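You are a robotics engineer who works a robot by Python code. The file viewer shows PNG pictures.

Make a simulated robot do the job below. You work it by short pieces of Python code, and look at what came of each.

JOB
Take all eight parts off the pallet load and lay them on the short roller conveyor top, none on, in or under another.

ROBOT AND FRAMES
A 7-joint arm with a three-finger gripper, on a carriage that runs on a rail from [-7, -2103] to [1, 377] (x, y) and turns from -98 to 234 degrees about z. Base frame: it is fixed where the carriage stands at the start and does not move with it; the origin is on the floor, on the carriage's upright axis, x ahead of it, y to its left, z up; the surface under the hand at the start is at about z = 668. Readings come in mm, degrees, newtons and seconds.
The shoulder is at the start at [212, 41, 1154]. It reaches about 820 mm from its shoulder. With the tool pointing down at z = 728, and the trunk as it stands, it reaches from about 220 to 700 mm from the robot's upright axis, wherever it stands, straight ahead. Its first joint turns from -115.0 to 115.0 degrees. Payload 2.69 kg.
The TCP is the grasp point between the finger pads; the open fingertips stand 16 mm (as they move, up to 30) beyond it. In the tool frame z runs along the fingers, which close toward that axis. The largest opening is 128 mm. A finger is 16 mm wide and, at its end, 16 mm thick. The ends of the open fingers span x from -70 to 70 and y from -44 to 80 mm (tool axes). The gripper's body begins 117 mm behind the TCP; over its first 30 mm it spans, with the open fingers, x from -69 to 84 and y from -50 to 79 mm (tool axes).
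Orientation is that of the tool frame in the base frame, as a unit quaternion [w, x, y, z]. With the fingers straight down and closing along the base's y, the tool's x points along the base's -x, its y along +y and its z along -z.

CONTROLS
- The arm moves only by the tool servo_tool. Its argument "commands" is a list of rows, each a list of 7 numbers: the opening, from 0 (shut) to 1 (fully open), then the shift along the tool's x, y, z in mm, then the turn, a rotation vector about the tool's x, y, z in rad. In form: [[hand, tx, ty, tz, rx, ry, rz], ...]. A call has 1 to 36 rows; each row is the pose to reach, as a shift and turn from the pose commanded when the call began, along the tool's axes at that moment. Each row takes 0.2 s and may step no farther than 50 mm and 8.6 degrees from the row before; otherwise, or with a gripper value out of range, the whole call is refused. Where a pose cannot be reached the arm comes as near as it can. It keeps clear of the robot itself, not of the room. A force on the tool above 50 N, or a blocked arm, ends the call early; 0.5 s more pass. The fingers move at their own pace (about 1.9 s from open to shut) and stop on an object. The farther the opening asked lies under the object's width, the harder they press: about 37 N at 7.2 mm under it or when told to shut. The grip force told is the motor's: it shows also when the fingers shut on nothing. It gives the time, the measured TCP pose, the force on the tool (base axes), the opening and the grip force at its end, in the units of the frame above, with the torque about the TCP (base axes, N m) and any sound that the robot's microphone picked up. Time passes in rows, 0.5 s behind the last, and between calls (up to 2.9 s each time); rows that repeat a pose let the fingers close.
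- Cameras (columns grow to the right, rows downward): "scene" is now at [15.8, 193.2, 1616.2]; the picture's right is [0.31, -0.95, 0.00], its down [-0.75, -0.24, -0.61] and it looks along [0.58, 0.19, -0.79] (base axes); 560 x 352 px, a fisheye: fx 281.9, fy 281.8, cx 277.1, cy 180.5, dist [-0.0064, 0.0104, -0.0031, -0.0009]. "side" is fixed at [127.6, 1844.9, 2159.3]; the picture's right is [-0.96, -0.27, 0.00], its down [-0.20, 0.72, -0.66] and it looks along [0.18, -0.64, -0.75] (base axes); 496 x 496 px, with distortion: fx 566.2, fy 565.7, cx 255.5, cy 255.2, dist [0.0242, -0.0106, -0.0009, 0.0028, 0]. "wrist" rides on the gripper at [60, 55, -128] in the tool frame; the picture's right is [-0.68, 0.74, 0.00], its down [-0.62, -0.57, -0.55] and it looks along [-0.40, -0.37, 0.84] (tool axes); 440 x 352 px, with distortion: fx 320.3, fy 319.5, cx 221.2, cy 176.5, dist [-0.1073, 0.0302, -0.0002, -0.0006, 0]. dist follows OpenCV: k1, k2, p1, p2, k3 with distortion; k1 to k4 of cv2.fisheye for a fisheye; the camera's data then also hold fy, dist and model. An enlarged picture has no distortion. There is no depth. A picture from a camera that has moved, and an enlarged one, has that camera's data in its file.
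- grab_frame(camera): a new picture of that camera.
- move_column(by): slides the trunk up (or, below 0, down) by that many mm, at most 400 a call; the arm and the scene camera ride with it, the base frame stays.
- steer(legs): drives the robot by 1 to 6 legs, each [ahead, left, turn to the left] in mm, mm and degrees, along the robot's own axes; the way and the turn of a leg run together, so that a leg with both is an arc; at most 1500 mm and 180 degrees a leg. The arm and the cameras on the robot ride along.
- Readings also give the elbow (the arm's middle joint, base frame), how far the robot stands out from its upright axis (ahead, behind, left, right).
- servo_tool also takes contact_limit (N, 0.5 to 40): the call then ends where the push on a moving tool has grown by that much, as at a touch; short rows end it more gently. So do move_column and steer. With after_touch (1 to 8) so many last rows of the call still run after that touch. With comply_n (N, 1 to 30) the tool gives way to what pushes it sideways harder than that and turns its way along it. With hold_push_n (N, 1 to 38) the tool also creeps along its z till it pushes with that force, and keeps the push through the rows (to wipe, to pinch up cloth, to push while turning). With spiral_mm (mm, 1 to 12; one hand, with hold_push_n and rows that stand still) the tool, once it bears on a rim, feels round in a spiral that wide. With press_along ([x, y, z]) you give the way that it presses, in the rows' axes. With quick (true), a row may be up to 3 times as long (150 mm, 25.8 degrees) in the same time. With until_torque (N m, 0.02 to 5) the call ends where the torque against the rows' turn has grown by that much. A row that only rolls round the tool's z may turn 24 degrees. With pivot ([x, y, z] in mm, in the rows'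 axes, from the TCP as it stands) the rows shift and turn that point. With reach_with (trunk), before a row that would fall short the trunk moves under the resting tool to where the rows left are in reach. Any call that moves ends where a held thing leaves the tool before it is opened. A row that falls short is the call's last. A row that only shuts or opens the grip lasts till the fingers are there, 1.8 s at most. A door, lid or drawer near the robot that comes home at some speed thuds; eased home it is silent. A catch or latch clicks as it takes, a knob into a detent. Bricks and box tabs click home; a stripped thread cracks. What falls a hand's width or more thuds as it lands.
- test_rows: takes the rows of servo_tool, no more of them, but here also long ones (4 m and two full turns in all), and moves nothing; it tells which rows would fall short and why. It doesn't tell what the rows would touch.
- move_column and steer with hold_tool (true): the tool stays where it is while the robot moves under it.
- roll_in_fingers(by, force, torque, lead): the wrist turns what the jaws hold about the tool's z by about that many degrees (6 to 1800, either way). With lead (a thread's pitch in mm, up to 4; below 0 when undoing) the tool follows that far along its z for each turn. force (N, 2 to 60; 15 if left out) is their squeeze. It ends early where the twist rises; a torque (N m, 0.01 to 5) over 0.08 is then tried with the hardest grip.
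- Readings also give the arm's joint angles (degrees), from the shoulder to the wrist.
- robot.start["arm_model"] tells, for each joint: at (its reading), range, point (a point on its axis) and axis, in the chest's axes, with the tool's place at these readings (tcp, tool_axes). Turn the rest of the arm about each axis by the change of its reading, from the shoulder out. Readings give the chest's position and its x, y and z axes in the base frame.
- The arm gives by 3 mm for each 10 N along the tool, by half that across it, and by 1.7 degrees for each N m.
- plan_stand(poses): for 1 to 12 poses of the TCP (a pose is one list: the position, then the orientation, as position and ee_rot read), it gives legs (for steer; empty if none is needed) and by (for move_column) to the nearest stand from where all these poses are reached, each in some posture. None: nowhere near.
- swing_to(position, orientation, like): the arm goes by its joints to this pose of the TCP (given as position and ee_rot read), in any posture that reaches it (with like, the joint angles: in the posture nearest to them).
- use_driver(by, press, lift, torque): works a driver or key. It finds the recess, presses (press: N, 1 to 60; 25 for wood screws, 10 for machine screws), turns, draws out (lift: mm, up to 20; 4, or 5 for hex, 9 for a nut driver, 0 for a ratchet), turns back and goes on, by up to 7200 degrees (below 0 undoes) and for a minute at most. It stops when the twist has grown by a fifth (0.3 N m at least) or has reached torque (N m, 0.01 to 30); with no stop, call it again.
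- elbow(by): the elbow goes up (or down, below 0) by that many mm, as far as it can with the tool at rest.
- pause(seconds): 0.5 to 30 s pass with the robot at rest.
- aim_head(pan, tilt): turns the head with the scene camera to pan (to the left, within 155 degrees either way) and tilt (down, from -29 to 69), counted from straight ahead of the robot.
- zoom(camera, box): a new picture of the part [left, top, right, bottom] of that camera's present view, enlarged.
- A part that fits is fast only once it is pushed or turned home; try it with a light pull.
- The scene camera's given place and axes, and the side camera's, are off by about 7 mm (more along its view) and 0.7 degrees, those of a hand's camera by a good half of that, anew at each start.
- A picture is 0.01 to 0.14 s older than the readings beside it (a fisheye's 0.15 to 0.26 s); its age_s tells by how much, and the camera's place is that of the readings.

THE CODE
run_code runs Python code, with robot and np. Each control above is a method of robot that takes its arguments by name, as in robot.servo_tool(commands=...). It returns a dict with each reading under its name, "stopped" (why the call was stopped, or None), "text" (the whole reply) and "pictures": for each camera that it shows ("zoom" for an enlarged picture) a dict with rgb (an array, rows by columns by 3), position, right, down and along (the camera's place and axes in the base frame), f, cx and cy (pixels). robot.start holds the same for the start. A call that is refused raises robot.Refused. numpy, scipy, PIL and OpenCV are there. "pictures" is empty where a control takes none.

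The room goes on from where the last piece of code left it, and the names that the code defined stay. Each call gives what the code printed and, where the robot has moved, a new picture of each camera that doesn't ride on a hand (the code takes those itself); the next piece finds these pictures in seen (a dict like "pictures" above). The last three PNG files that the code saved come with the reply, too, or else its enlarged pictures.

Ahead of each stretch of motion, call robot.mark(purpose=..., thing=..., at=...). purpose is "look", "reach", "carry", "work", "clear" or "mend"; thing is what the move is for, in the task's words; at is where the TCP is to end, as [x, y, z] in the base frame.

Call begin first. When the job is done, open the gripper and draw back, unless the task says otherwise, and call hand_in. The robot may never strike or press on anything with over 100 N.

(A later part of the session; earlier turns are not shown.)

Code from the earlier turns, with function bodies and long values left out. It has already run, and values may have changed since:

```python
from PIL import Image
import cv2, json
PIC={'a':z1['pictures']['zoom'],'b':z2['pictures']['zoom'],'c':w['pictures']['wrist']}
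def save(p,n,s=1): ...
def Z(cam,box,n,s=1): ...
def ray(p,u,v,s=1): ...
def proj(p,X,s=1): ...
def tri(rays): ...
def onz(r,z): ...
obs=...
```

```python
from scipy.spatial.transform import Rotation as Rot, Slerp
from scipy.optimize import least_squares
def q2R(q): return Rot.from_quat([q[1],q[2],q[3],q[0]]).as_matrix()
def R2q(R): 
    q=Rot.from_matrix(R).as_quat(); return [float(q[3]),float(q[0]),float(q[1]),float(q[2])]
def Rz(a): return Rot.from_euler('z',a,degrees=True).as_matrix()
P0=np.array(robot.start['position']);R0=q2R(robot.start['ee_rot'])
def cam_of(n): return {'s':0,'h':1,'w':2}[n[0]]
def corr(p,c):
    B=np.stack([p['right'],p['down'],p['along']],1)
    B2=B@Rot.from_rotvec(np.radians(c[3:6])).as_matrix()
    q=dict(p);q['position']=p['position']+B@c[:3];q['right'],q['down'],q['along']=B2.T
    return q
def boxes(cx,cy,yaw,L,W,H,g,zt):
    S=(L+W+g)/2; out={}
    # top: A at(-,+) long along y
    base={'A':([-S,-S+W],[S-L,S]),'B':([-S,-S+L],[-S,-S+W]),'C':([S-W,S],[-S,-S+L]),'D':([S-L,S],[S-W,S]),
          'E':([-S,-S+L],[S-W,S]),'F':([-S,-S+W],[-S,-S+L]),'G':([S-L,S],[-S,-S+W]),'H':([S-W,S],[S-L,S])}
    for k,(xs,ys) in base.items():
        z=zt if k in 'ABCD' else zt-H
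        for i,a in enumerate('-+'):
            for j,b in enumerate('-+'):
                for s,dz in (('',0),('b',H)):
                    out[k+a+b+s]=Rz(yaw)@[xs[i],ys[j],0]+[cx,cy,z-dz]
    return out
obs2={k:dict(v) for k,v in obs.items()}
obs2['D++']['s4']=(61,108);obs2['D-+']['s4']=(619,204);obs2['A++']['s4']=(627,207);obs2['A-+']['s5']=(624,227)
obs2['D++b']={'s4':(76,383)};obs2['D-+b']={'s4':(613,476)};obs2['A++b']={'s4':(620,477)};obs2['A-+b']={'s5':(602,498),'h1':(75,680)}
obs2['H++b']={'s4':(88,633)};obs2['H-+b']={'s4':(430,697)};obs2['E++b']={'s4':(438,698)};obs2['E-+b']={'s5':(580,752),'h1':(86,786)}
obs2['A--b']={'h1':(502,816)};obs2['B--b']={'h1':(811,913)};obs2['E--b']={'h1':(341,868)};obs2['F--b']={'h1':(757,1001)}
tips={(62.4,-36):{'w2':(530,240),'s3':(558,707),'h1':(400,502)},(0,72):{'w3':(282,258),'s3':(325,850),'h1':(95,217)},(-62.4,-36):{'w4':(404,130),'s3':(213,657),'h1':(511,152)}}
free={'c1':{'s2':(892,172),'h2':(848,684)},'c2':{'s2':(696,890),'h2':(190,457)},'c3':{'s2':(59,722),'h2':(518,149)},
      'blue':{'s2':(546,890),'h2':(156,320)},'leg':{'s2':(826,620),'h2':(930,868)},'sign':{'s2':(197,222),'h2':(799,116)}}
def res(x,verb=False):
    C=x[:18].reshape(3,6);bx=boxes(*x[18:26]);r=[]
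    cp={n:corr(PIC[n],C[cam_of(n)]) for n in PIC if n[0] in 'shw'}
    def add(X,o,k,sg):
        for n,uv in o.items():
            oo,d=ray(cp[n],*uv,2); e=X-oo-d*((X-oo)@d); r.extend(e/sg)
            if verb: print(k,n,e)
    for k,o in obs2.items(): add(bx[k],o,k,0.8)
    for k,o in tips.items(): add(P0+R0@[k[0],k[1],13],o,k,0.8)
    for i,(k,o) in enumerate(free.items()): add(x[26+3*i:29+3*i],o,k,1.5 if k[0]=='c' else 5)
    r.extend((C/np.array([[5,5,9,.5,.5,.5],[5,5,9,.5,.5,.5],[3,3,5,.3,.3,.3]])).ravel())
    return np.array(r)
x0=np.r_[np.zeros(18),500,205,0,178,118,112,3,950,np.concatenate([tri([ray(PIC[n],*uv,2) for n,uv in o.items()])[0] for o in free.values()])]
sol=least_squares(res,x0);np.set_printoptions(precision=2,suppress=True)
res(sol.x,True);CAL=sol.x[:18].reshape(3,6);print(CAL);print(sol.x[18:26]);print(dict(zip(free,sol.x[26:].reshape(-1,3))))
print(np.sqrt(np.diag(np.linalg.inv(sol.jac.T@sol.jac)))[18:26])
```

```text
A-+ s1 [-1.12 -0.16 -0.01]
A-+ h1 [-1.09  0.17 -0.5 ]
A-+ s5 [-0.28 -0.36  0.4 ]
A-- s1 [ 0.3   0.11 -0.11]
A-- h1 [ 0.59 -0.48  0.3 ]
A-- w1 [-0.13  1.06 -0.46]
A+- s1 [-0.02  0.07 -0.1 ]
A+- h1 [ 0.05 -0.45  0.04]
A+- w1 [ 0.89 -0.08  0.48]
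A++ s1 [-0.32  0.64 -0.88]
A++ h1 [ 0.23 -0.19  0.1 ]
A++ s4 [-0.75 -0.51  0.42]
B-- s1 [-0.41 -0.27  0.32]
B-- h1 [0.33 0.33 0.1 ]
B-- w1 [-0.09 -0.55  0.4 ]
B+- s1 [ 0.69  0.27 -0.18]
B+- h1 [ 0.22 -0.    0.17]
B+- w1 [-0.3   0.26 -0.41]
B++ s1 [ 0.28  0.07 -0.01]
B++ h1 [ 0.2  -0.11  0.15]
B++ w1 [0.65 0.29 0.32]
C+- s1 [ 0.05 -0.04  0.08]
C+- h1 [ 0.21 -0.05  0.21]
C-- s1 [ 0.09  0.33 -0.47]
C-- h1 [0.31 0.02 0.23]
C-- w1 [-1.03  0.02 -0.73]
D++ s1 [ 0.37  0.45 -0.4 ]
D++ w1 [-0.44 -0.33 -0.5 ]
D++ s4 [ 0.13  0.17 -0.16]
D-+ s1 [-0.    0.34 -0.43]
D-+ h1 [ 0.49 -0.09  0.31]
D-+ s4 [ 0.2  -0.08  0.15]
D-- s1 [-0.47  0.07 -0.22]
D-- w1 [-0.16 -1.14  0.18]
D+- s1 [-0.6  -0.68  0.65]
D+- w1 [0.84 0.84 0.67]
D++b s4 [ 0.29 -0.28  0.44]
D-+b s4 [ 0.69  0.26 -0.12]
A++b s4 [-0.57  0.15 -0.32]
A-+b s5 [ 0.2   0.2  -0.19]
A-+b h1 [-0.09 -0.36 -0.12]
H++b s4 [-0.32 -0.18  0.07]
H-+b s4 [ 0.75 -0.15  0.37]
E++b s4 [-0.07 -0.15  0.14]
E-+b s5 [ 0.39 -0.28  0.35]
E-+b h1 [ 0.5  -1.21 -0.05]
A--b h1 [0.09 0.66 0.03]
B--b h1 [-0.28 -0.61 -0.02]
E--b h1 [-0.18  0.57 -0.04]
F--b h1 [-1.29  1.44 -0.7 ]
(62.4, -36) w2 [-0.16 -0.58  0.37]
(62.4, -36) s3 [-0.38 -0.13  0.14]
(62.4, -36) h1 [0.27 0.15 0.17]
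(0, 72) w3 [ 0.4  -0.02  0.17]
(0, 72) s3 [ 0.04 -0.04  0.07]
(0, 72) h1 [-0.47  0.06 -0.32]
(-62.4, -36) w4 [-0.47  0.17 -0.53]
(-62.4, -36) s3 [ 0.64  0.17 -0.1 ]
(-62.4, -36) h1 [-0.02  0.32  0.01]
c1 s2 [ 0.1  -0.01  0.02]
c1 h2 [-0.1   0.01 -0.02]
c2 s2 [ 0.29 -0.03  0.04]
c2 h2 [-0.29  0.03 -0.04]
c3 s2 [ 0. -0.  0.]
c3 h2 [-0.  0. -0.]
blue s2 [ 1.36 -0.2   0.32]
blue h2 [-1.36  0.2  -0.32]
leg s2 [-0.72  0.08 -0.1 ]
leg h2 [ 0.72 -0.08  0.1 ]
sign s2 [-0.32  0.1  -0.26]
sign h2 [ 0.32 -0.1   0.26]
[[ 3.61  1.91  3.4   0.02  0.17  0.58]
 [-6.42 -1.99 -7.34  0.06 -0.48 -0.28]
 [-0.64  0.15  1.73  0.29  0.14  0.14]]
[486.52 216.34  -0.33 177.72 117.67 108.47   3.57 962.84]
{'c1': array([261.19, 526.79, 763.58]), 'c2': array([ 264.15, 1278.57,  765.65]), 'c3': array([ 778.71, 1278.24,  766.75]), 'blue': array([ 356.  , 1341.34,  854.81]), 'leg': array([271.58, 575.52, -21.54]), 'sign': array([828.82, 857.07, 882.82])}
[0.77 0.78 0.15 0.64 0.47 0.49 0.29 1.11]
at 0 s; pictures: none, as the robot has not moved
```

```python
from scipy.optimize import minimize
L,W,H=178.,118.,108.
ANG=np.radians([90,210,330])
z_=np.array([1,1,-1])/3**.5;y_=np.array([1,1,2])/6**.5;RD=np.stack([np.cross(y_,z_),y_,z_],1)
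# box frame: top corner at origin, box in +x,+y,-z.  finger0 top, finger1 (-x tool) on the -y face, finger2 on the -x face
NRM=np.array([[0,0,-1.],[0,1,0],[1,0,0]])
def grip_geom(R,gap,tz=11,r=8):
    rad=np.stack([np.cos(ANG),np.sin(ANG),0*ANG],1)
    c=(rad*(gap/2+8)+[0,0,tz])@R.T
    t=np.linalg.solve(NRM,-r-np.sum(NRM*c,1))
    return t,c+t+NRM*r,rad@R.T
def skew(v): return np.array([[0,-v[2],v[1]],[v[2],0,-v[0]],[-v[1],v[0],0]])
from scipy.linalg import null_space
def need_mu(R,gap,dims,Wt,Fs,mode):
    t,c,rad=grip_geom(R,gap);com=np.array([dims[0]/2,dims[1]/2,-H/2])
    G=np.vstack([np.hstack([np.eye(3)]*3),np.hstack([skew(p-com)/60 for p in c]),-rad.ravel()])
    b=np.r_[0,0,Wt,0,0,0,Fs];f0=np.linalg.lstsq(G,b,rcond=None)[0];N=null_space(G)
    def ang(k):
        f=(f0+N@k).reshape(3,3);return np.arccos(np.sum(f*NRM,1)/np.linalg.norm(f,axis=1))
    if mode=='elastic': k=np.zeros(2)
    else: k=minimize(lambda k:ang(k).max(),np.zeros(2),method='Nelder-Mead',options={'initial_simplex':[[0,0],[2,0],[0,2]]}).x
    return np.tan(ang(k)),c
for Wt in (3,6,11):
  for Fs in (74,111):
    for gap in (122,112):
        f=lambda v:need_mu(RD@Rot.from_rotvec(np.radians(v)).as_matrix(),gap,(L,W),Wt,Fs,'elastic')
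        cost=lambda v:f(v)[0].max()+0.01*np.maximum(0,-f(v)[1][:,2]-88).sum()+2e-5*np.sum(np.square(v))
        o=minimize(cost,np.zeros(3),method='Nelder-Mead',options={'initial_simplex':np.vstack([np.zeros(3),np.eye(3)*4])})
        print(Wt,Fs,gap,'diag',f(np.zeros(3))[0],need_mu(RD,gap,(L,W),Wt,Fs,'opt')[0].max().round(2),'best',o.x,f(o.x)[0],f(o.x)[1].round(0).tolist())
```

```text
3 74 122 diag [0.81 0.73 0.69] 0.79 best [-2.29 -0.84 -0.58] [0.74 0.74 0.74] [[73.0, 75.0, 0.0], [76.0, 0.0, -78.0], [0.0, 77.0, -80.0]]
3 74 112 diag [0.83 0.73 0.68] 0.81 best [-2.9  -0.9  -0.62] [0.74 0.74 0.74] [[66.0, 69.0, 0.0], [70.0, 0.0, -72.0], [0.0, 71.0, -74.0]]
3 111 122 diag [0.78 0.72 0.7 ] 0.77 best [-1.5  -0.56 -0.42] [0.73 0.73 0.73] [[74.0, 76.0, 0.0], [76.0, 0.0, -77.0], [0.0, 77.0, -79.0]]
3 111 112 diag [0.79 0.72 0.69] 0.77 best [-1.9  -0.6  -0.62] [0.73 0.73 0.73] [[68.0, 69.0, 0.0], [70.0, 0.0, -71.0], [0.0, 71.0, -73.0]]
6 74 122 diag [0.94 0.76 0.68] 0.88 best [-4.8  -1.72 -1.2 ] [0.78 0.78 0.78] [[69.0, 74.0, 0.0], [75.0, 0.0, -79.0], [0.0, 78.0, -83.0]]
6 74 112 diag [0.99 0.75 0.66] 0.91 best [-6.05 -1.83 -1.3 ] [0.78 0.78 0.78] [[62.0, 67.0, 0.0], [69.0, 0.0, -74.0], [0.0, 71.0, -78.0]]
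6 111 122 diag [0.85 0.74 0.69] 0.82 best [-3.1  -1.13 -0.78] [0.76 0.76 0.76] [[72.0, 75.0, 0.0], [76.0, 0.0, -78.0], [0.0, 77.0, -81.0]]
6 111 112 diag [0.88 0.73 0.67] 0.84 best [-3.92 -1.21 -0.84] [0.76 0.76 0.76] [[65.0, 68.0, 0.0], [70.0, 0.0, -73.0], [0.0, 71.0, -75.0]]
11 74 122 diag [1.22 0.81 0.65] 1.05 best [-9.59 -3.3  -1.15] [0.85 0.85 0.85] [[62.0, 69.0, 0.0], [73.0, 0.0, -82.0], [0.0, 80.0, -88.0]]
11 74 112 diag [1.34 0.79 0.62] 1.09 best [-11.87  -3.43  -2.6 ] [0.85 0.85 0.85] [[53.0, 63.0, 0.0], [68.0, 0.0, -76.0], [0.0, 73.0, -84.0]]
11 111 122 diag [1.01 0.77 0.67] 0.93 best [-5.99 -2.11 -1.5 ] [0.8 0.8 0.8] [[67.0, 73.0, 0.0], [75.0, 0.0, -80.0], [0.0, 78.0, -85.0]]
11 111 112 diag [1.07 0.76 0.65] 0.96 best [-7.54 -2.25 -1.62] [0.8 0.8 0.8] [[60.0, 66.0, 0.0], [69.0, 0.0, -74.0], [0.0, 72.0, -79.0]]
at 0 s; pictures: none, as the robot has not moved
```

```python
Z('scene',[150,200,250,300],'h3',2)
Z('side',[200,390,300,490],'s7',2)
Z('side',[280,0,496,400],'s8',2)
```

```text
at 0 s; pictures: h3.png, s7.png, s8.png
```

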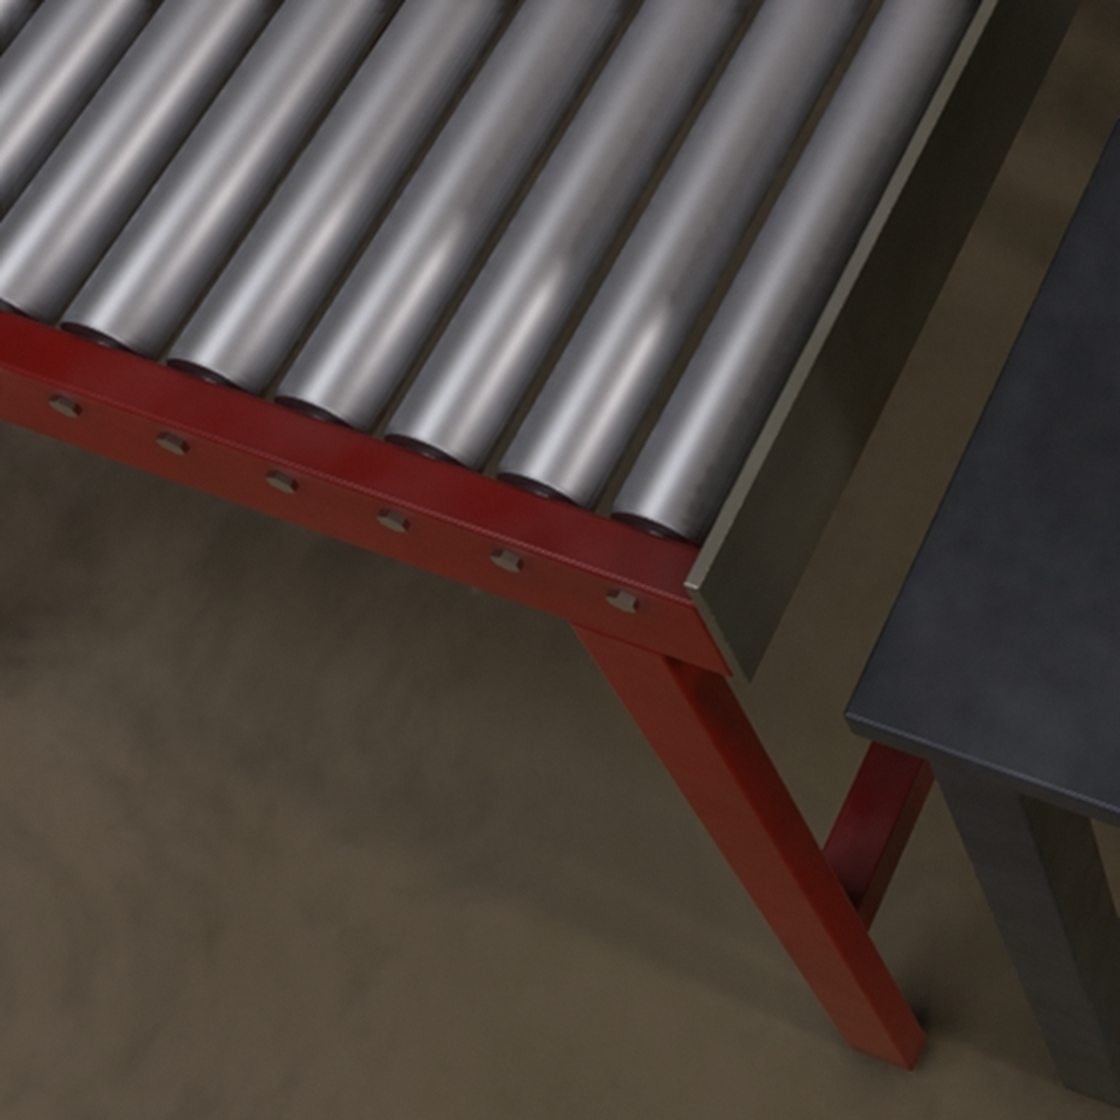

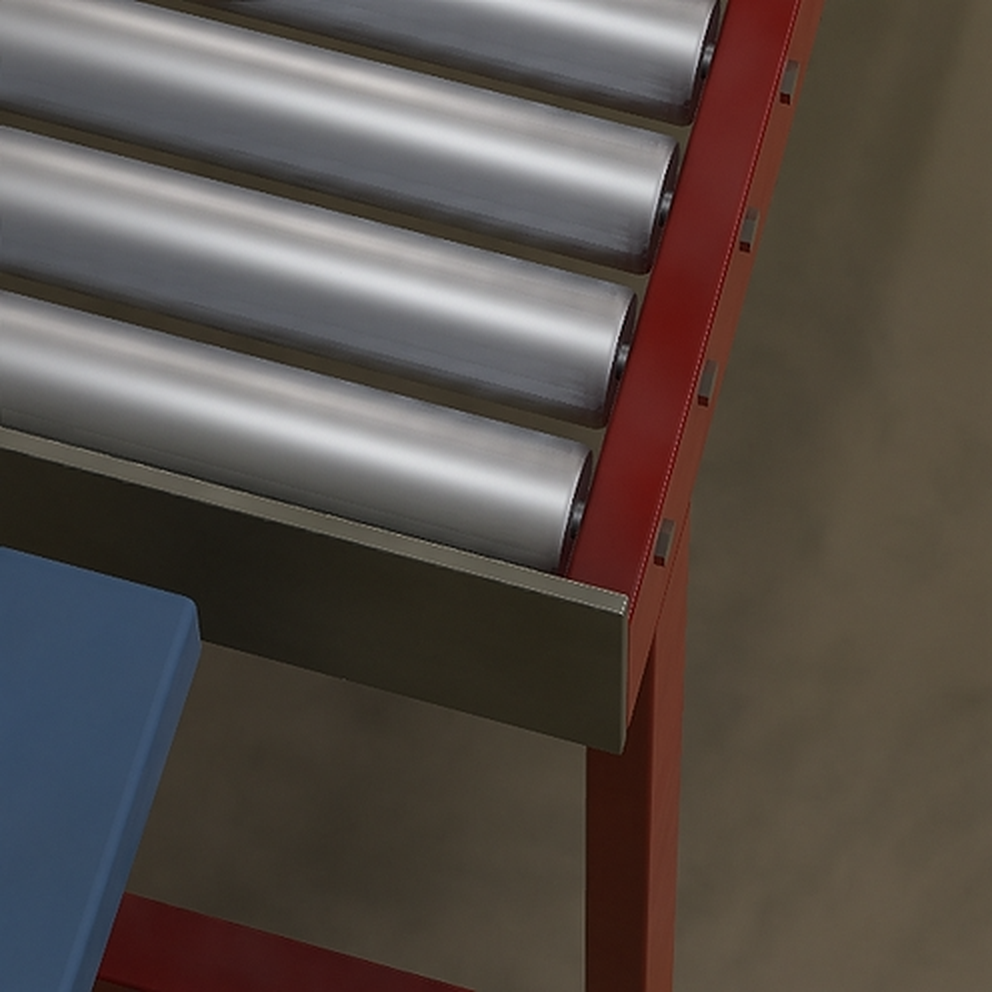

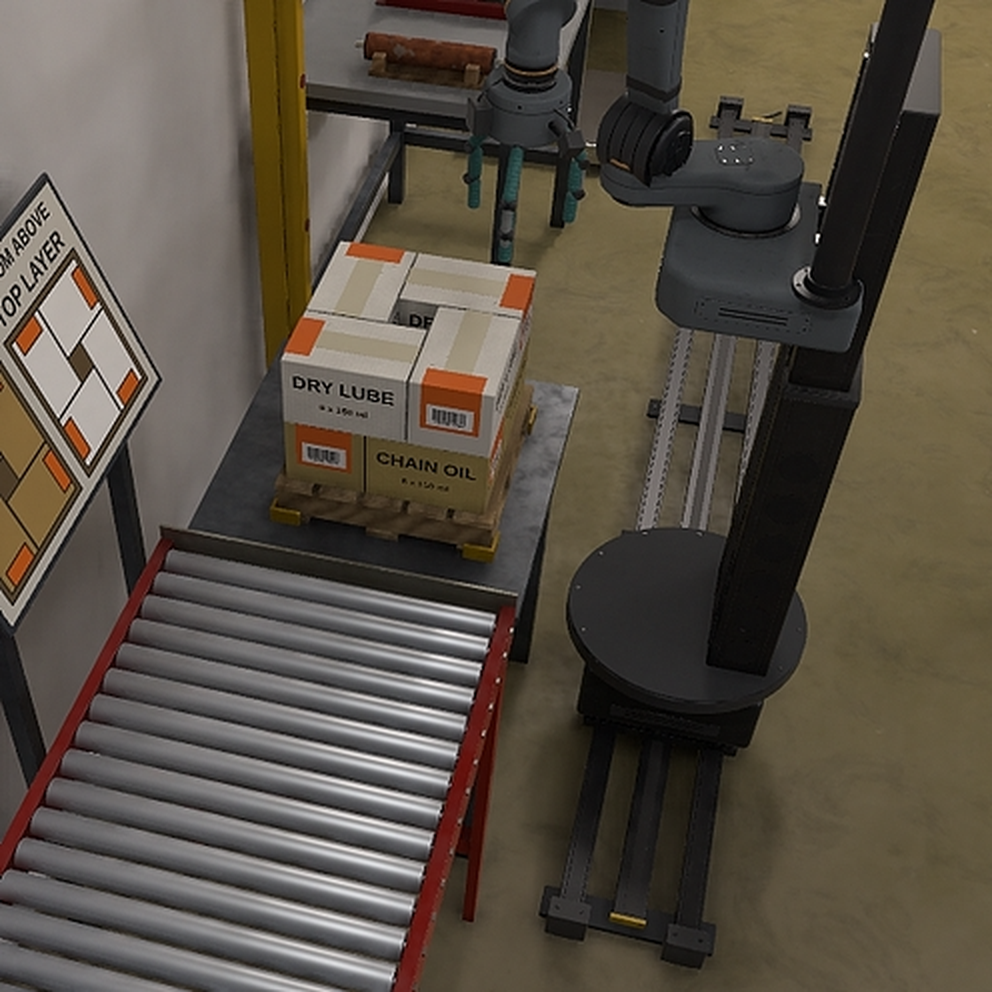

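```python
def CP(n): return corr(PIC[n],CAL[cam_of(n)])
def onx(r,x):
    o,d=r; return o+d*(x-o[0])/d[0]
def ony(r,y):
    o,d=r; return o+d*(y-o[1])/d[1]
print('axle',onx(ray(CP('h3'),622,601,2),259),onx(ray(CP('h3'),64,406,2),259.5),onx(ray(CP('s7'),664,543,2),262),onx(ray(CP('s7'),789,82,2),262))
print('rail top',onx(ray(CP('h3'),500,538,2),261),onx(ray(CP('s7'),700,330,2),264))
print('roller ends',onz(ray(CP('h3'),650,518,2),745),onz(ray(CP('s2'),112,695,2),745),onz(ray(CP('s2'),412,114,2),745))
print('table corner',onz(ray(CP('h3'),848,714,2),668),onz(ray(CP('h1'),164,128,2),668),onz(ray(CP('h1'),1062,358,2),668))
print('table tri',tri([ray(CP('h1'),1062,358,2),ray(CP('s1'),97,407,2)]),tri([ray(CP('s5'),616,965,2),ray(CP('h1'),33,872,2)]))
print('sign',[onx(ray(CP('s6'),*uv,2),829) for uv in ((484,976),(783,463))],ony(ray(CP('s6'),152,548,2),857))
AM=robot.start['arm_model'];AT=np.array(AM['at']);RNG=np.array(AM['range']);PT=np.array(AM['point']);AX=np.array(AM['axis']);AX/=np.linalg.norm(AX,axis=1)[:,None]
KS=[skew(a) for a in AX]
def fk(q,full=False):
    R=np.eye(3);t=np.zeros(3);pts=[];axs=[]
    for i in range(7):
        pts.append(R@PT[i]+t);axs.append(R@AX[i]);a=np.radians(q[i]-AT[i]);K=KS[i]
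        Ri=np.eye(3)+np.sin(a)*K+(1-np.cos(a))*K@K
        t=t+R@(PT[i]-Ri@PT[i]);R=R@Ri
    p=R@AM['tcp']+t;Rt=R@np.array(AM['tool_axes']).T
    return (p,Rt,np.array(pts),np.array(axs)) if full else (p,Rt)
def ik(p,R,q0,stand,fix1=None,it=60):
    # stand: x,y,heading,chest z
    Rb=Rz(stand[2]);p=Rb.T@(np.array(p)-[stand[0],stand[1],stand[3]]);R=Rb.T@R;q=np.array(q0,float)
    if fix1 is not None:q[0]=fix1
    for _ in range(it):
        pp,RR,pts,axs=fk(q,True);e=np.r_[(p-pp)/300,Rot.from_matrix(R@RR.T).as_rotvec()]
        if np.linalg.norm(e)<1e-4:break
        J=np.vstack([np.cross(axs,pp-pts).T/300,axs.T])
        if fix1 is not None:J[:,0]=0
        dq=J.T@np.linalg.solve(J@J.T+1e-3*np.eye(6),e);dq*=min(1,.3/np.abs(dq).max())
        q=np.clip(q+np.degrees(dq),RNG[:,0],RNG[:,1])
    return q,np.linalg.norm(e)*300
print(fk(np.zeros(7),True))
BX=boxes(*sol.x[18:26])
RG=RD@Rot.from_rotvec(np.radians([-5.5,0,0])).as_matrix()
tG,cG,_=grip_geom(RG,120);print(tG,cG)
for k in 'BACDFEGH':
    p=BX[k+'--']+tG;print(k,BX[k+'--'],p,p-280*RG[:,2],robot.plan_stand(poses=[list(map(float,p))+R2q(RG)])['text'])
```

```text
axle [259.   563.17 722.35] [259.5  792.07 725.22] [ 262.   1248.04  730.21] [ 262.   1107.86  723.59]
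rail top [261.   607.49 739.84] [ 264.   1203.71  763.7 ]
roller ends [282.49 559.07 745.  ] [ 758.79 1236.86  745.  ] [754.2  555.74 745.  ]
table corner [262.11 487.13 668.  ] [779.66 486.11 668.  ] [777.04 -52.31 668.  ]
table tri (array([773.16, -51.05, 673.49]), [0.4, 0.4]) (array([315.88, 390.47, 675.27]), [0.0, 0.0])
sign [array([829.  , 859.46, 876.54]), array([829.  , 340.99, 873.15])] [ 961.41  857.   1181.28]
(array([217.19,  -0.07, 800.33]), array([[ 1., -0.,  0.],
       [ 0.,  1., -0.],
       [-0.,  0.,  1.]]), array([[  60.  ,    0.  , -100.  ],
       [ 217.01,   -0.01,  -20.  ],
       [ 217.01,   -0.01,    0.  ],
       [ 252.13,    0.01,  287.25],
       [ 217.08,    0.04,  361.85],
       [ 217.12,   -0.05,  520.33],
       [ 217.11,    0.02,  590.33]]), array([[ 0.  ,  0.  , -1.  ],
       [ 0.  ,  0.  , -1.  ],
       [-0.  ,  1.  ,  0.  ],
       [-0.  ,  1.  ,  0.  ],
       [ 0.  ,  0.  ,  1.  ],
       [-0.  ,  0.87,  0.5 ],
       [ 0.  , -0.  ,  1.  ]]))
[ 38.82  38.82 -45.57] [[ 69.45  69.45   0.  ]
 [ 75.28   0.   -80.54]
 [  0.    75.28 -80.54]]
B [336.18  67.71 962.84] [375.01 106.54 917.27] [ 203.14  -65.33 1056.28] legs: []
by: 100.0
A [336.88 188.95 962.84] [375.7  227.78 917.27] [ 203.83   55.91 1056.28] legs: []
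by: 100.0
C [517.47  66.67 962.84] [556.3  105.5  917.27] [ 384.43  -66.37 1056.28] legs: []
by: 0.0
D [458.47 248.31 962.84] [497.29 287.13 917.27] [ 325.42  115.26 1056.28] legs: []
by: 0.0
F [336.18  67.71 854.38] [375.01 106.54 808.81] [203.14 -65.33 947.81] legs: []
by: 0.0
E [337.22 249.   854.38] [376.05 287.83 808.81] [204.18 115.96 947.81] legs: []
by: 0.0
G [457.43  67.02 854.38] [496.25 105.84 808.81] [324.38 -66.03 947.81] legs: []
by: 0.0
H [518.17 187.91 854.38] [556.99 226.74 808.81] [385.12  54.87 947.81] legs: []
by: 0.0
at 0 s; pictures: scene, side
```

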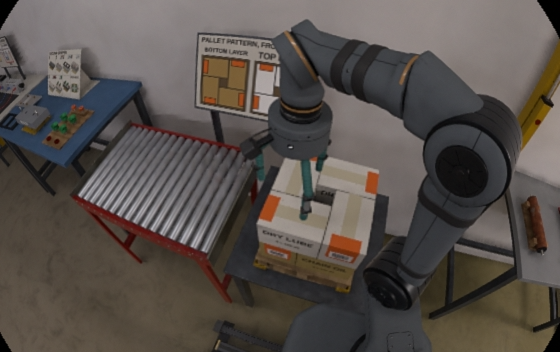

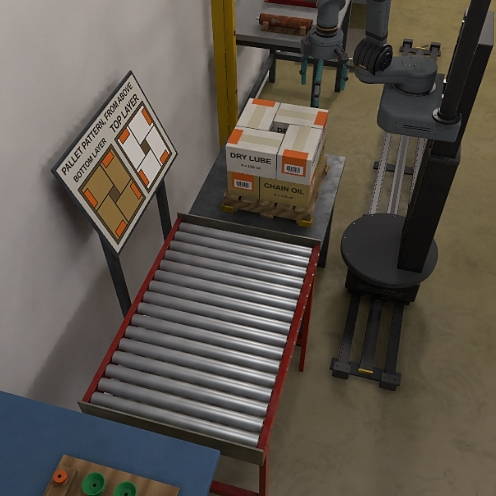

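```python
Z('scene',[400,150,560,330],'h4',1.5)
Z('side',[200,0,380,120],'s9',2)
```

```text
at 0 s; pictures: h4.png, s9.png
```

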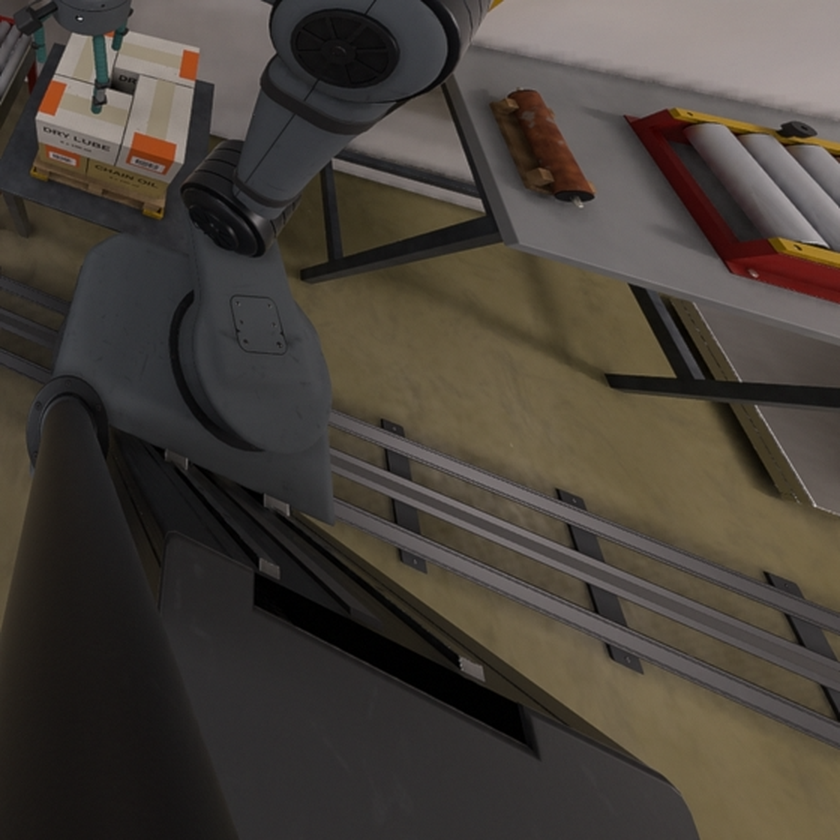

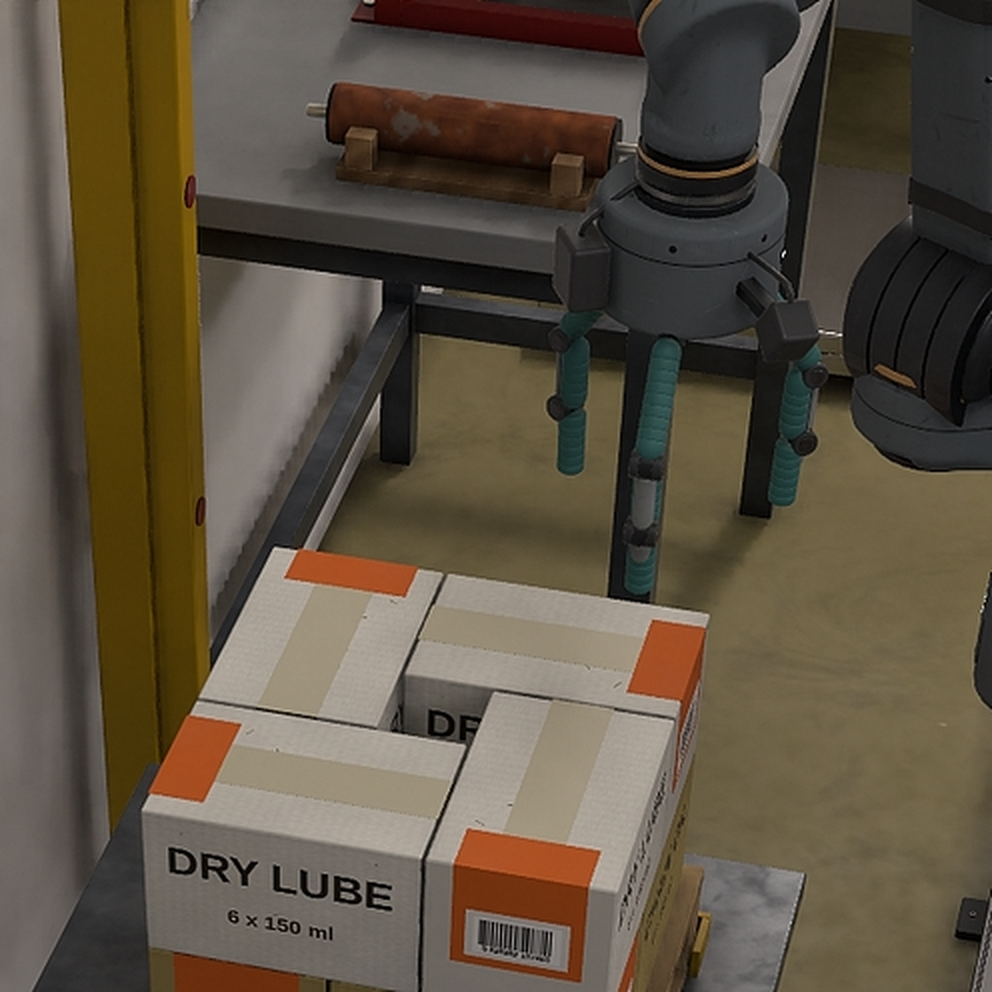

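```python
print(tri([ray(CP('h4'),491,103,1.5),ray(CP('s9'),336,170,2)]),tri([ray(CP('h4'),624,116,1.5),ray(CP('s9'),352,20,2)]))
zb=tri([ray(CP('h4'),624,116,1.5),ray(CP('s9'),352,20,2)])[0][2]
print('bench corner',onz(ray(CP('h4'),517,243,1.5),zb))
ZR=745
DEST={'B':(315,1094),'C':(585,1034),'A':(585,836),'D':(555,698),'F':(345,896),'G':(555,560),'E':(315,758),'H':(345,560)}
qn=np.array([-30,0,10,100,0,10,0.])
for k,ys,yp in (('B',-560,377),('C',-450,377),('A',-450,300),('D',-330,150),('F',-560,250),('G',-480,0),('E',-380,50),('H',-250,-150)):
    for nm,p,y in (('pre',BX[k+'--']+tG-100*RG[:,2],ys),('pick',BX[k+'--']+tG,ys),('place',np.r_[DEST[k],ZR+H]+tG,yp)):
        wv=p-280*RG[:,2];j1=-(np.degrees(np.arctan2(wv[1]-y-25,wv[0]-54))-25)
        best=min((ik(p,RG,np.r_[qn[:4],a,b,c],(0,y,25,1074),fix1=j1) for a,b,c in ((0,20,90),(0,20,-90))),key=lambda r:r[1])
        print(k,nm,best[0].round(0),round(best[1],1))
```

```text
(array([ 778.56, -645.11,  861.89]), [3.2, 3.2]) (array([ 841.75, -939.57,  854.89]), [2.7, 2.7])
bench corner [ 429.73 -581.7   854.89]
B pre [ -53.   -0.   26.  137. -153.   54. -117.] 0.0
B pick [ -47.   -0.   43.  117. -157.   50. -117.] 0.0
B place [ -52.   -0.   70.   84. -146.   46. -124.] 0.0
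C pre [-23.   0.  24. 141.  17. -53. 103.] 0.0
C pick [-22.   0.  42. 118.  15. -47. 101.] 0.0
C place [-26.   0.  81.  53.  26. -18.  77.] 0.0
A pre [ -53.   -0.   27.  134. -152.   52. -119.] 0.0
A pick [-48.  -0.  44. 114.  50. -48.  86.] 0.0
A place [-19.   0.  67.  93.  10. -47. 103.] 0.0
D pre [-35.  -0.  26. 137.  32. -51.  97.] 0.0
D pick [-32.   0.  43. 115.  29. -45.  94.] 0.0
D place [-22.   0.  66.  97.  15. -50. 102.] 0.0
F pre [-53.  -0.  50. 134.  53. -75. 114.] 0.0
F pick [-47.  -0.  63. 110.  47. -63. 103.] 0.0
F place [-47.  -0.  64. 104.  47. -58.  99.] 0.0
G pre [-32.   0.  50. 141.  36. -84. 117.] 0.0
G pick [-30.   0.  62. 115.  29. -67. 108.] 0.0
G place [-23.   0.  67.  94.  16. -48. 101.] 0.0
E pre [-53.  -0.  50. 134.  53. -75. 113.] 0.0
E pick [-47.  -0.  63. 110.  47. -63. 103.] 0.0
E place [-52.  -0.  69.  87.  57. -48.  83.] 0.0
H pre [-14.   0.  51. 147.  25. -99. 118.] 38.6
H pick [ -15.    0.   61.  126.  153.   79. -113.] 0.0
H place [-49.  -0.  70.  84.  54. -45.  81.] 0.0
at 0 s; pictures: none, as the robot has not moved
```

```python
from scipy.interpolate import splprep, splev
S={'r':robot.start}
def upd(r,show=True):
    S['r']=r
    if show: print('t',r['t'],'stop',r['stopped'],'p',r['position'],'F',r['force'],'T',r['wrist_torque'],'gap',r['finger_gap'],'gf',r['gripper_force'],'q',r['joint angles'],'base',r['robot x, y, heading'],'chest',r['chest position'][2],{k:v for k,v in r.items() if 'sound' in k or 'hear' in k})
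    return r
def cur(): return np.array(S['r']['position']),q2R(S['r']['ee_rot'])
def stand(): return tuple(S['r']['robot x, y, heading'])+(S['r']['chest position'][2],)
def rail(y,head=None):
    x0,y0,h=S['r']['robot x, y, heading'];d=Rz(-h)@np.array([(y-y0)*8/2480,y-y0,0])
    return upd(robot.steer(legs=[[float(d[0]),float(d[1]),0. if head is None else float(head-h)]]))
def fl(v): return [round(float(a),1) for a in v]
pB=BX['B--']+tG
robot.mark(purpose='reach',thing='first carton of the top layer',at=fl(pB))
r=rail(-570,25);print(r['text'])
r=upd(robot.move_column(by=-100))
```

```text
t 3.3 stop None p [191.2, -151.5, 1173.1] F [-0.1, 0.0, -0.2] T [-0.04, 0.0, -0.01] gap 128.0 gf 0.1 q [-15.0, -45.5, -0.8, 101.3, -28.7, 95.1, 31.8] base [-3.6, -550.9, 25.5] chest 1173.4 {}
t: 3.3
position: [191.2, -151.5, 1173.1]
ee_rot: [0.0, -0.22, 0.976, 0.0]
force: [-0.1, 0.0, -0.2]
wrist_torque: [-0.04, 0.0, -0.01]
finger_gap: 128.0
gripper_force: 0.1
joint angles: [-15.0, -45.5, -0.8, 101.3, -28.7, 95.1, 31.8]
elbow: [173.4, -387.6, 1463.3]
trunk travel left (down, up): [-791.0, 199.0]
robot x, y, heading: [-3.6, -550.9, 25.5]
stands out: [599.0, 874.0, 1074.0, 1646.0]
chest position: [-1.2, -546.0, 1173.4]
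chest axes: [[0.9032, 0.4292, -0.0004], [-0.4292, 0.9032, -0.0007], [0.0, 0.0008, 1.0]]
head pan, tilt: [17.9, 52.4]
t 5.1 stop None p [190.7, -152.7, 1073.6] F [-0.1, 0.0, -0.7] T [0.06, -0.01, 0.01] gap 128.0 gf 0.1 q [-14.9, -45.6, -0.8, 101.2, -28.8, 95.3, 31.8] base [-3.6, -551.4, 25.5] chest 1074.0 {}
at 5 s; pictures: scene, side
```

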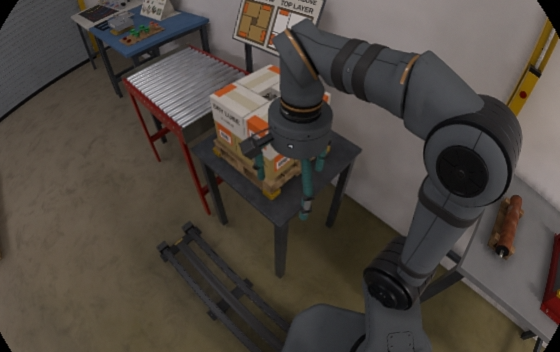

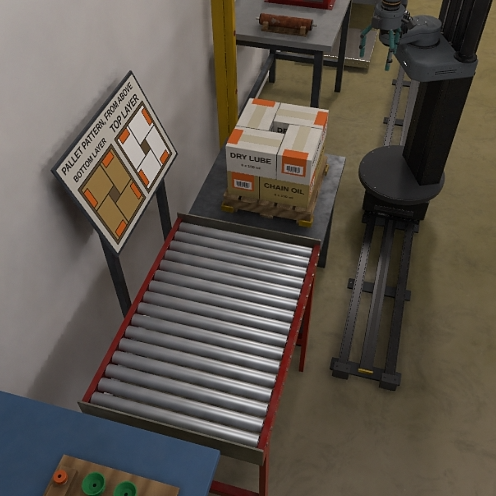

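```python
def stand():
    c=S['r']['chest position'];a=S['r']['chest axes'][0];return (c[0],c[1],np.degrees(np.arctan2(a[1],a[0])),c[2])
def rail(y):
    x0,y0,h,_=stand();d=Rz(-h)@np.array([(y-y0)*8/2480,y-y0,0])
    return upd(robot.steer(legs=[[float(d[0]),float(d[1]),0.]]))
def fkw(q,st):
    p,R=fk(q);return Rz(st[2])@p+[st[0],st[1],st[3]],Rz(st[2])@R
st=stand();q0=np.array(S['r']['joint angles']);print(st,fkw(q0,st)[0],S['r']['position'])
TIPS=np.stack([72*np.cos(ANG),72*np.sin(ANG),16+0*ANG],1)
pre=pB-80*RG[:,2]
for j1 in (-25,-35,-45):
  for seed in ((40,-55,95),(-150,55,-110)):
    q1,e=ik(pre,RG,np.r_[j1,-20,30,130,seed],st,fix1=j1);print(j1,q1,e)
    dm=[];dev=[]
    for s in np.linspace(0,1,11):
        p,R=fkw(q0+(q1-q0)*s,st);T=np.vstack([TIPS@R.T+p,p])
        dm.append(np.linalg.norm(np.maximum(0,np.maximum([336,66,700]-T,T-[637,367,963])),axis=1).min());dev.append(p.round(0).tolist())
    print('  ',np.round(dm),dev[::2])
PIC['w5']=robot.grab_frame(camera='wrist')['pictures']['wrist'];save(PIC['w5'],'w5',2)
Z('scene',[200,55,350,205],'h5',2)
```

```text
(-2.0, -546.3, np.float64(25.4222087279854), 1074.0) [ 191.03 -152.91 1074.13] [190.7, -152.7, 1073.6]
-25 [-25.   -39.18  30.24 130.46  70.28 -55.7   86.53] 0.0003288930190972232
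   [252. 212. 181. 161. 148. 135. 115.  86.  50.  27.  13.] [[191.0, -153.0, 1074.0], [154.0, -63.0, 1029.0], [136.0, 20.0, 999.0], [166.0, 80.0, 977.0], [239.0, 95.0, 959.0], [326.0, 57.0, 957.0]]
-25 [ -25.    -39.17   30.23  130.48 -139.33   55.71 -123.08] 0.009756215165987629
   [252. 220. 192. 163. 134. 108.  88.  77.  73.  19.  13.] [[191.0, -153.0, 1074.0], [299.0, -150.0, 1045.0], [377.0, -120.0, 1048.0], [408.0, -59.0, 1050.0], [388.0, 11.0, 1022.0], [326.0, 57.0, 957.0]]
-35 [-35.   -24.38  28.8  134.24  63.32 -56.02  90.35] 0.004687468802465276
   [252. 211. 177. 154. 138. 123. 103.  76.  44.  29.  13.] [[191.0, -153.0, 1074.0], [161.0, -64.0, 1026.0], [149.0, 18.0, 993.0], [178.0, 77.0, 970.0], [247.0, 92.0, 955.0], [326.0, 57.0, 957.0]]
-35 [ -35.    -24.38   28.8   134.25 -146.48   56.02 -119.45] 0.00047724729142499767
   [252. 221. 196. 169. 140. 113.  91.  77.  72.  21.  13.] [[191.0, -153.0, 1074.0], [305.0, -152.0, 1047.0], [386.0, -122.0, 1054.0], [417.0, -60.0, 1058.0], [394.0, 12.0, 1028.0], [326.0, 57.0, 957.0]]
-45 [-45.    -8.75  28.05 136.25  56.01 -55.76  92.99] 0.0003925476460223554
   [252. 209. 173. 146. 126. 109.  89.  64.  36.  30.  13.] [[191.0, -153.0, 1074.0], [170.0, -63.0, 1024.0], [163.0, 18.0, 989.0], [193.0, 75.0, 965.0], [256.0, 90.0, 952.0], [326.0, 57.0, 957.0]]
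-45 [ -45.     -8.74   28.05  136.27 -153.64   55.76 -116.66] 0.0014036996063291256
   [252. 221. 199. 173. 146. 118.  94.  77.  69.  24.  13.] [[191.0, -153.0, 1074.0], [312.0, -152.0, 1049.0], [396.0, -123.0, 1061.0], [427.0, -59.0, 1068.0], [400.0, 15.0, 1034.0], [326.0, 57.0, 957.0]]
at 5 s; pictures: w5.png, h5.png
```

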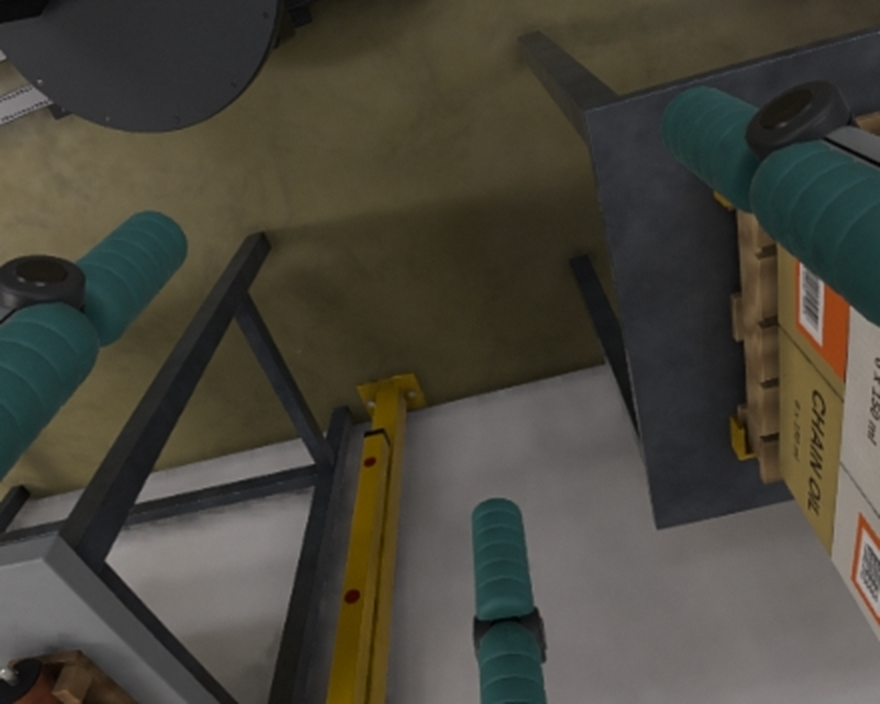

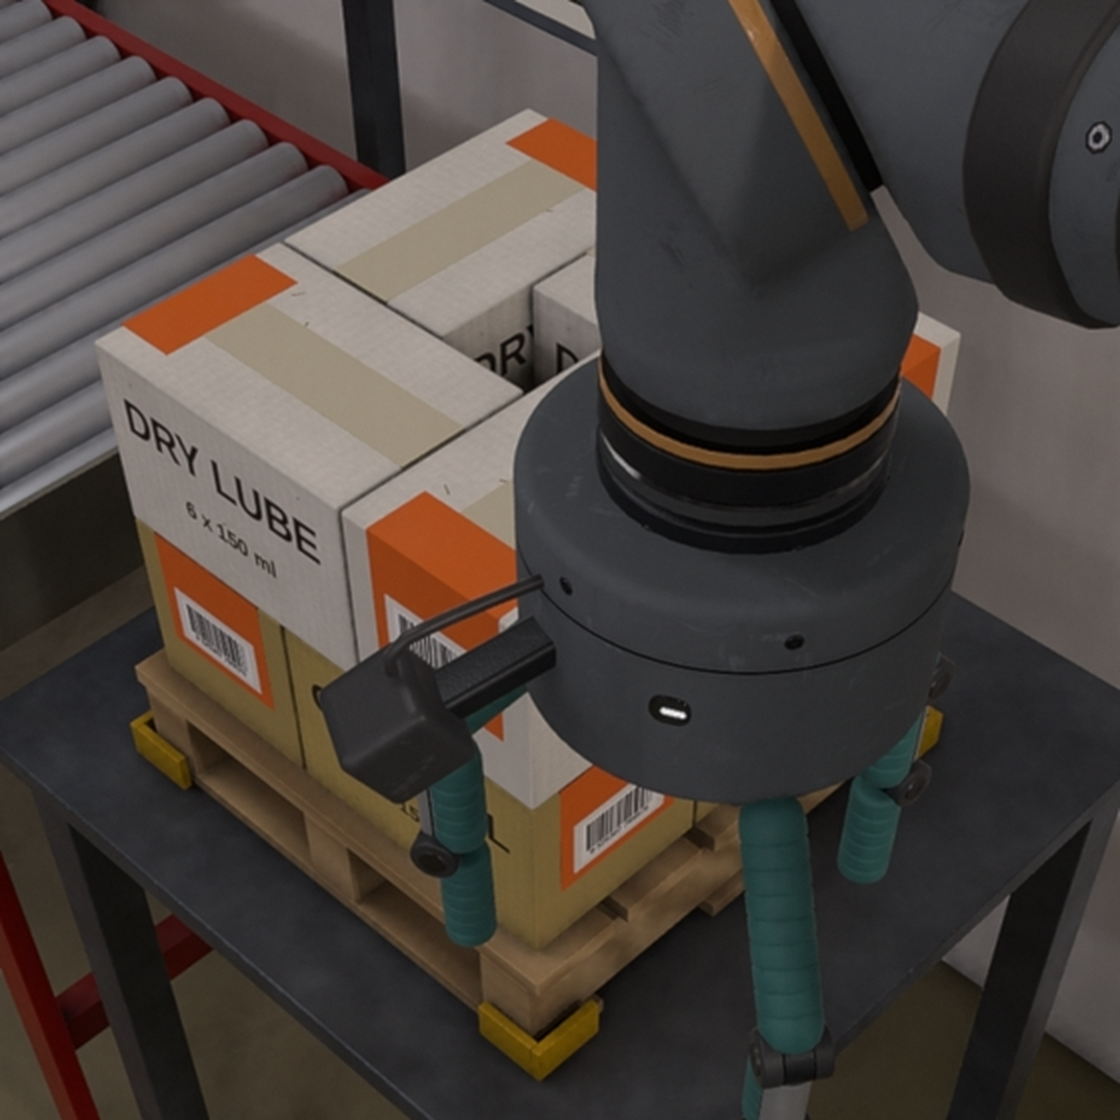

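```python
pre=pB-105*RG[:,2]+[0,0,8]
q1,e=ik(pre,RG,np.r_[-35,-20,30,130,60,-55,90],st,fix1=-35);print(q1,e)
r=upd(robot.swing_to(position=fl(pre),orientation=R2q(RG),like=fl(q1)))
PIC['w6']=robot.grab_frame(camera='wrist')['pictures']['wrist']
EDG=[('--','+-'),('+-','++'),('++','-+'),('-+','--'),('--','--b'),('+-','+-b'),('-+','-+b'),('--b','+-b'),('--b','-+b')]
def overlay(n,ks,bx,s=2,cal=True):
    p=CP(n) if cal else PIC[n];im=cv2.resize(p['rgb'],None,fx=s,fy=s,interpolation=cv2.INTER_CUBIC)
    for k in ks:
        for a,b in EDG:
            uv=proj(p,np.linspace(bx[k+a],bx[k+b],14),s)
            for u in uv:
                if abs(u).max()<5000: cv2.circle(im,tuple(int(round(t)) for t in u),1,(0,0,255),-1)
    Image.fromarray(im).save(n+'o.png')
Z('wrist',[0,0,440,352],'w7',2.5)
overlay('w7','BAC',BX,2.5)
```

```text
[-35.   -27.51  22.93 137.76  68.26 -55.16  86.8 ] 0.0011528315505579204
t 8.9 stop None p [310.9, 40.8, 976.3] F [-0.3, -0.2, 1.0] T [0.0, -0.02, 0.04] gap 128.0 gf 0.1 q [-35.7, -26.3, 22.8, 138.3, 67.2, -55.2, 87.7] base [-3.6, -551.4, 25.5] chest 1073.8 {}
at 9 s; pictures: scene, side, w7.png, w7o.png
```

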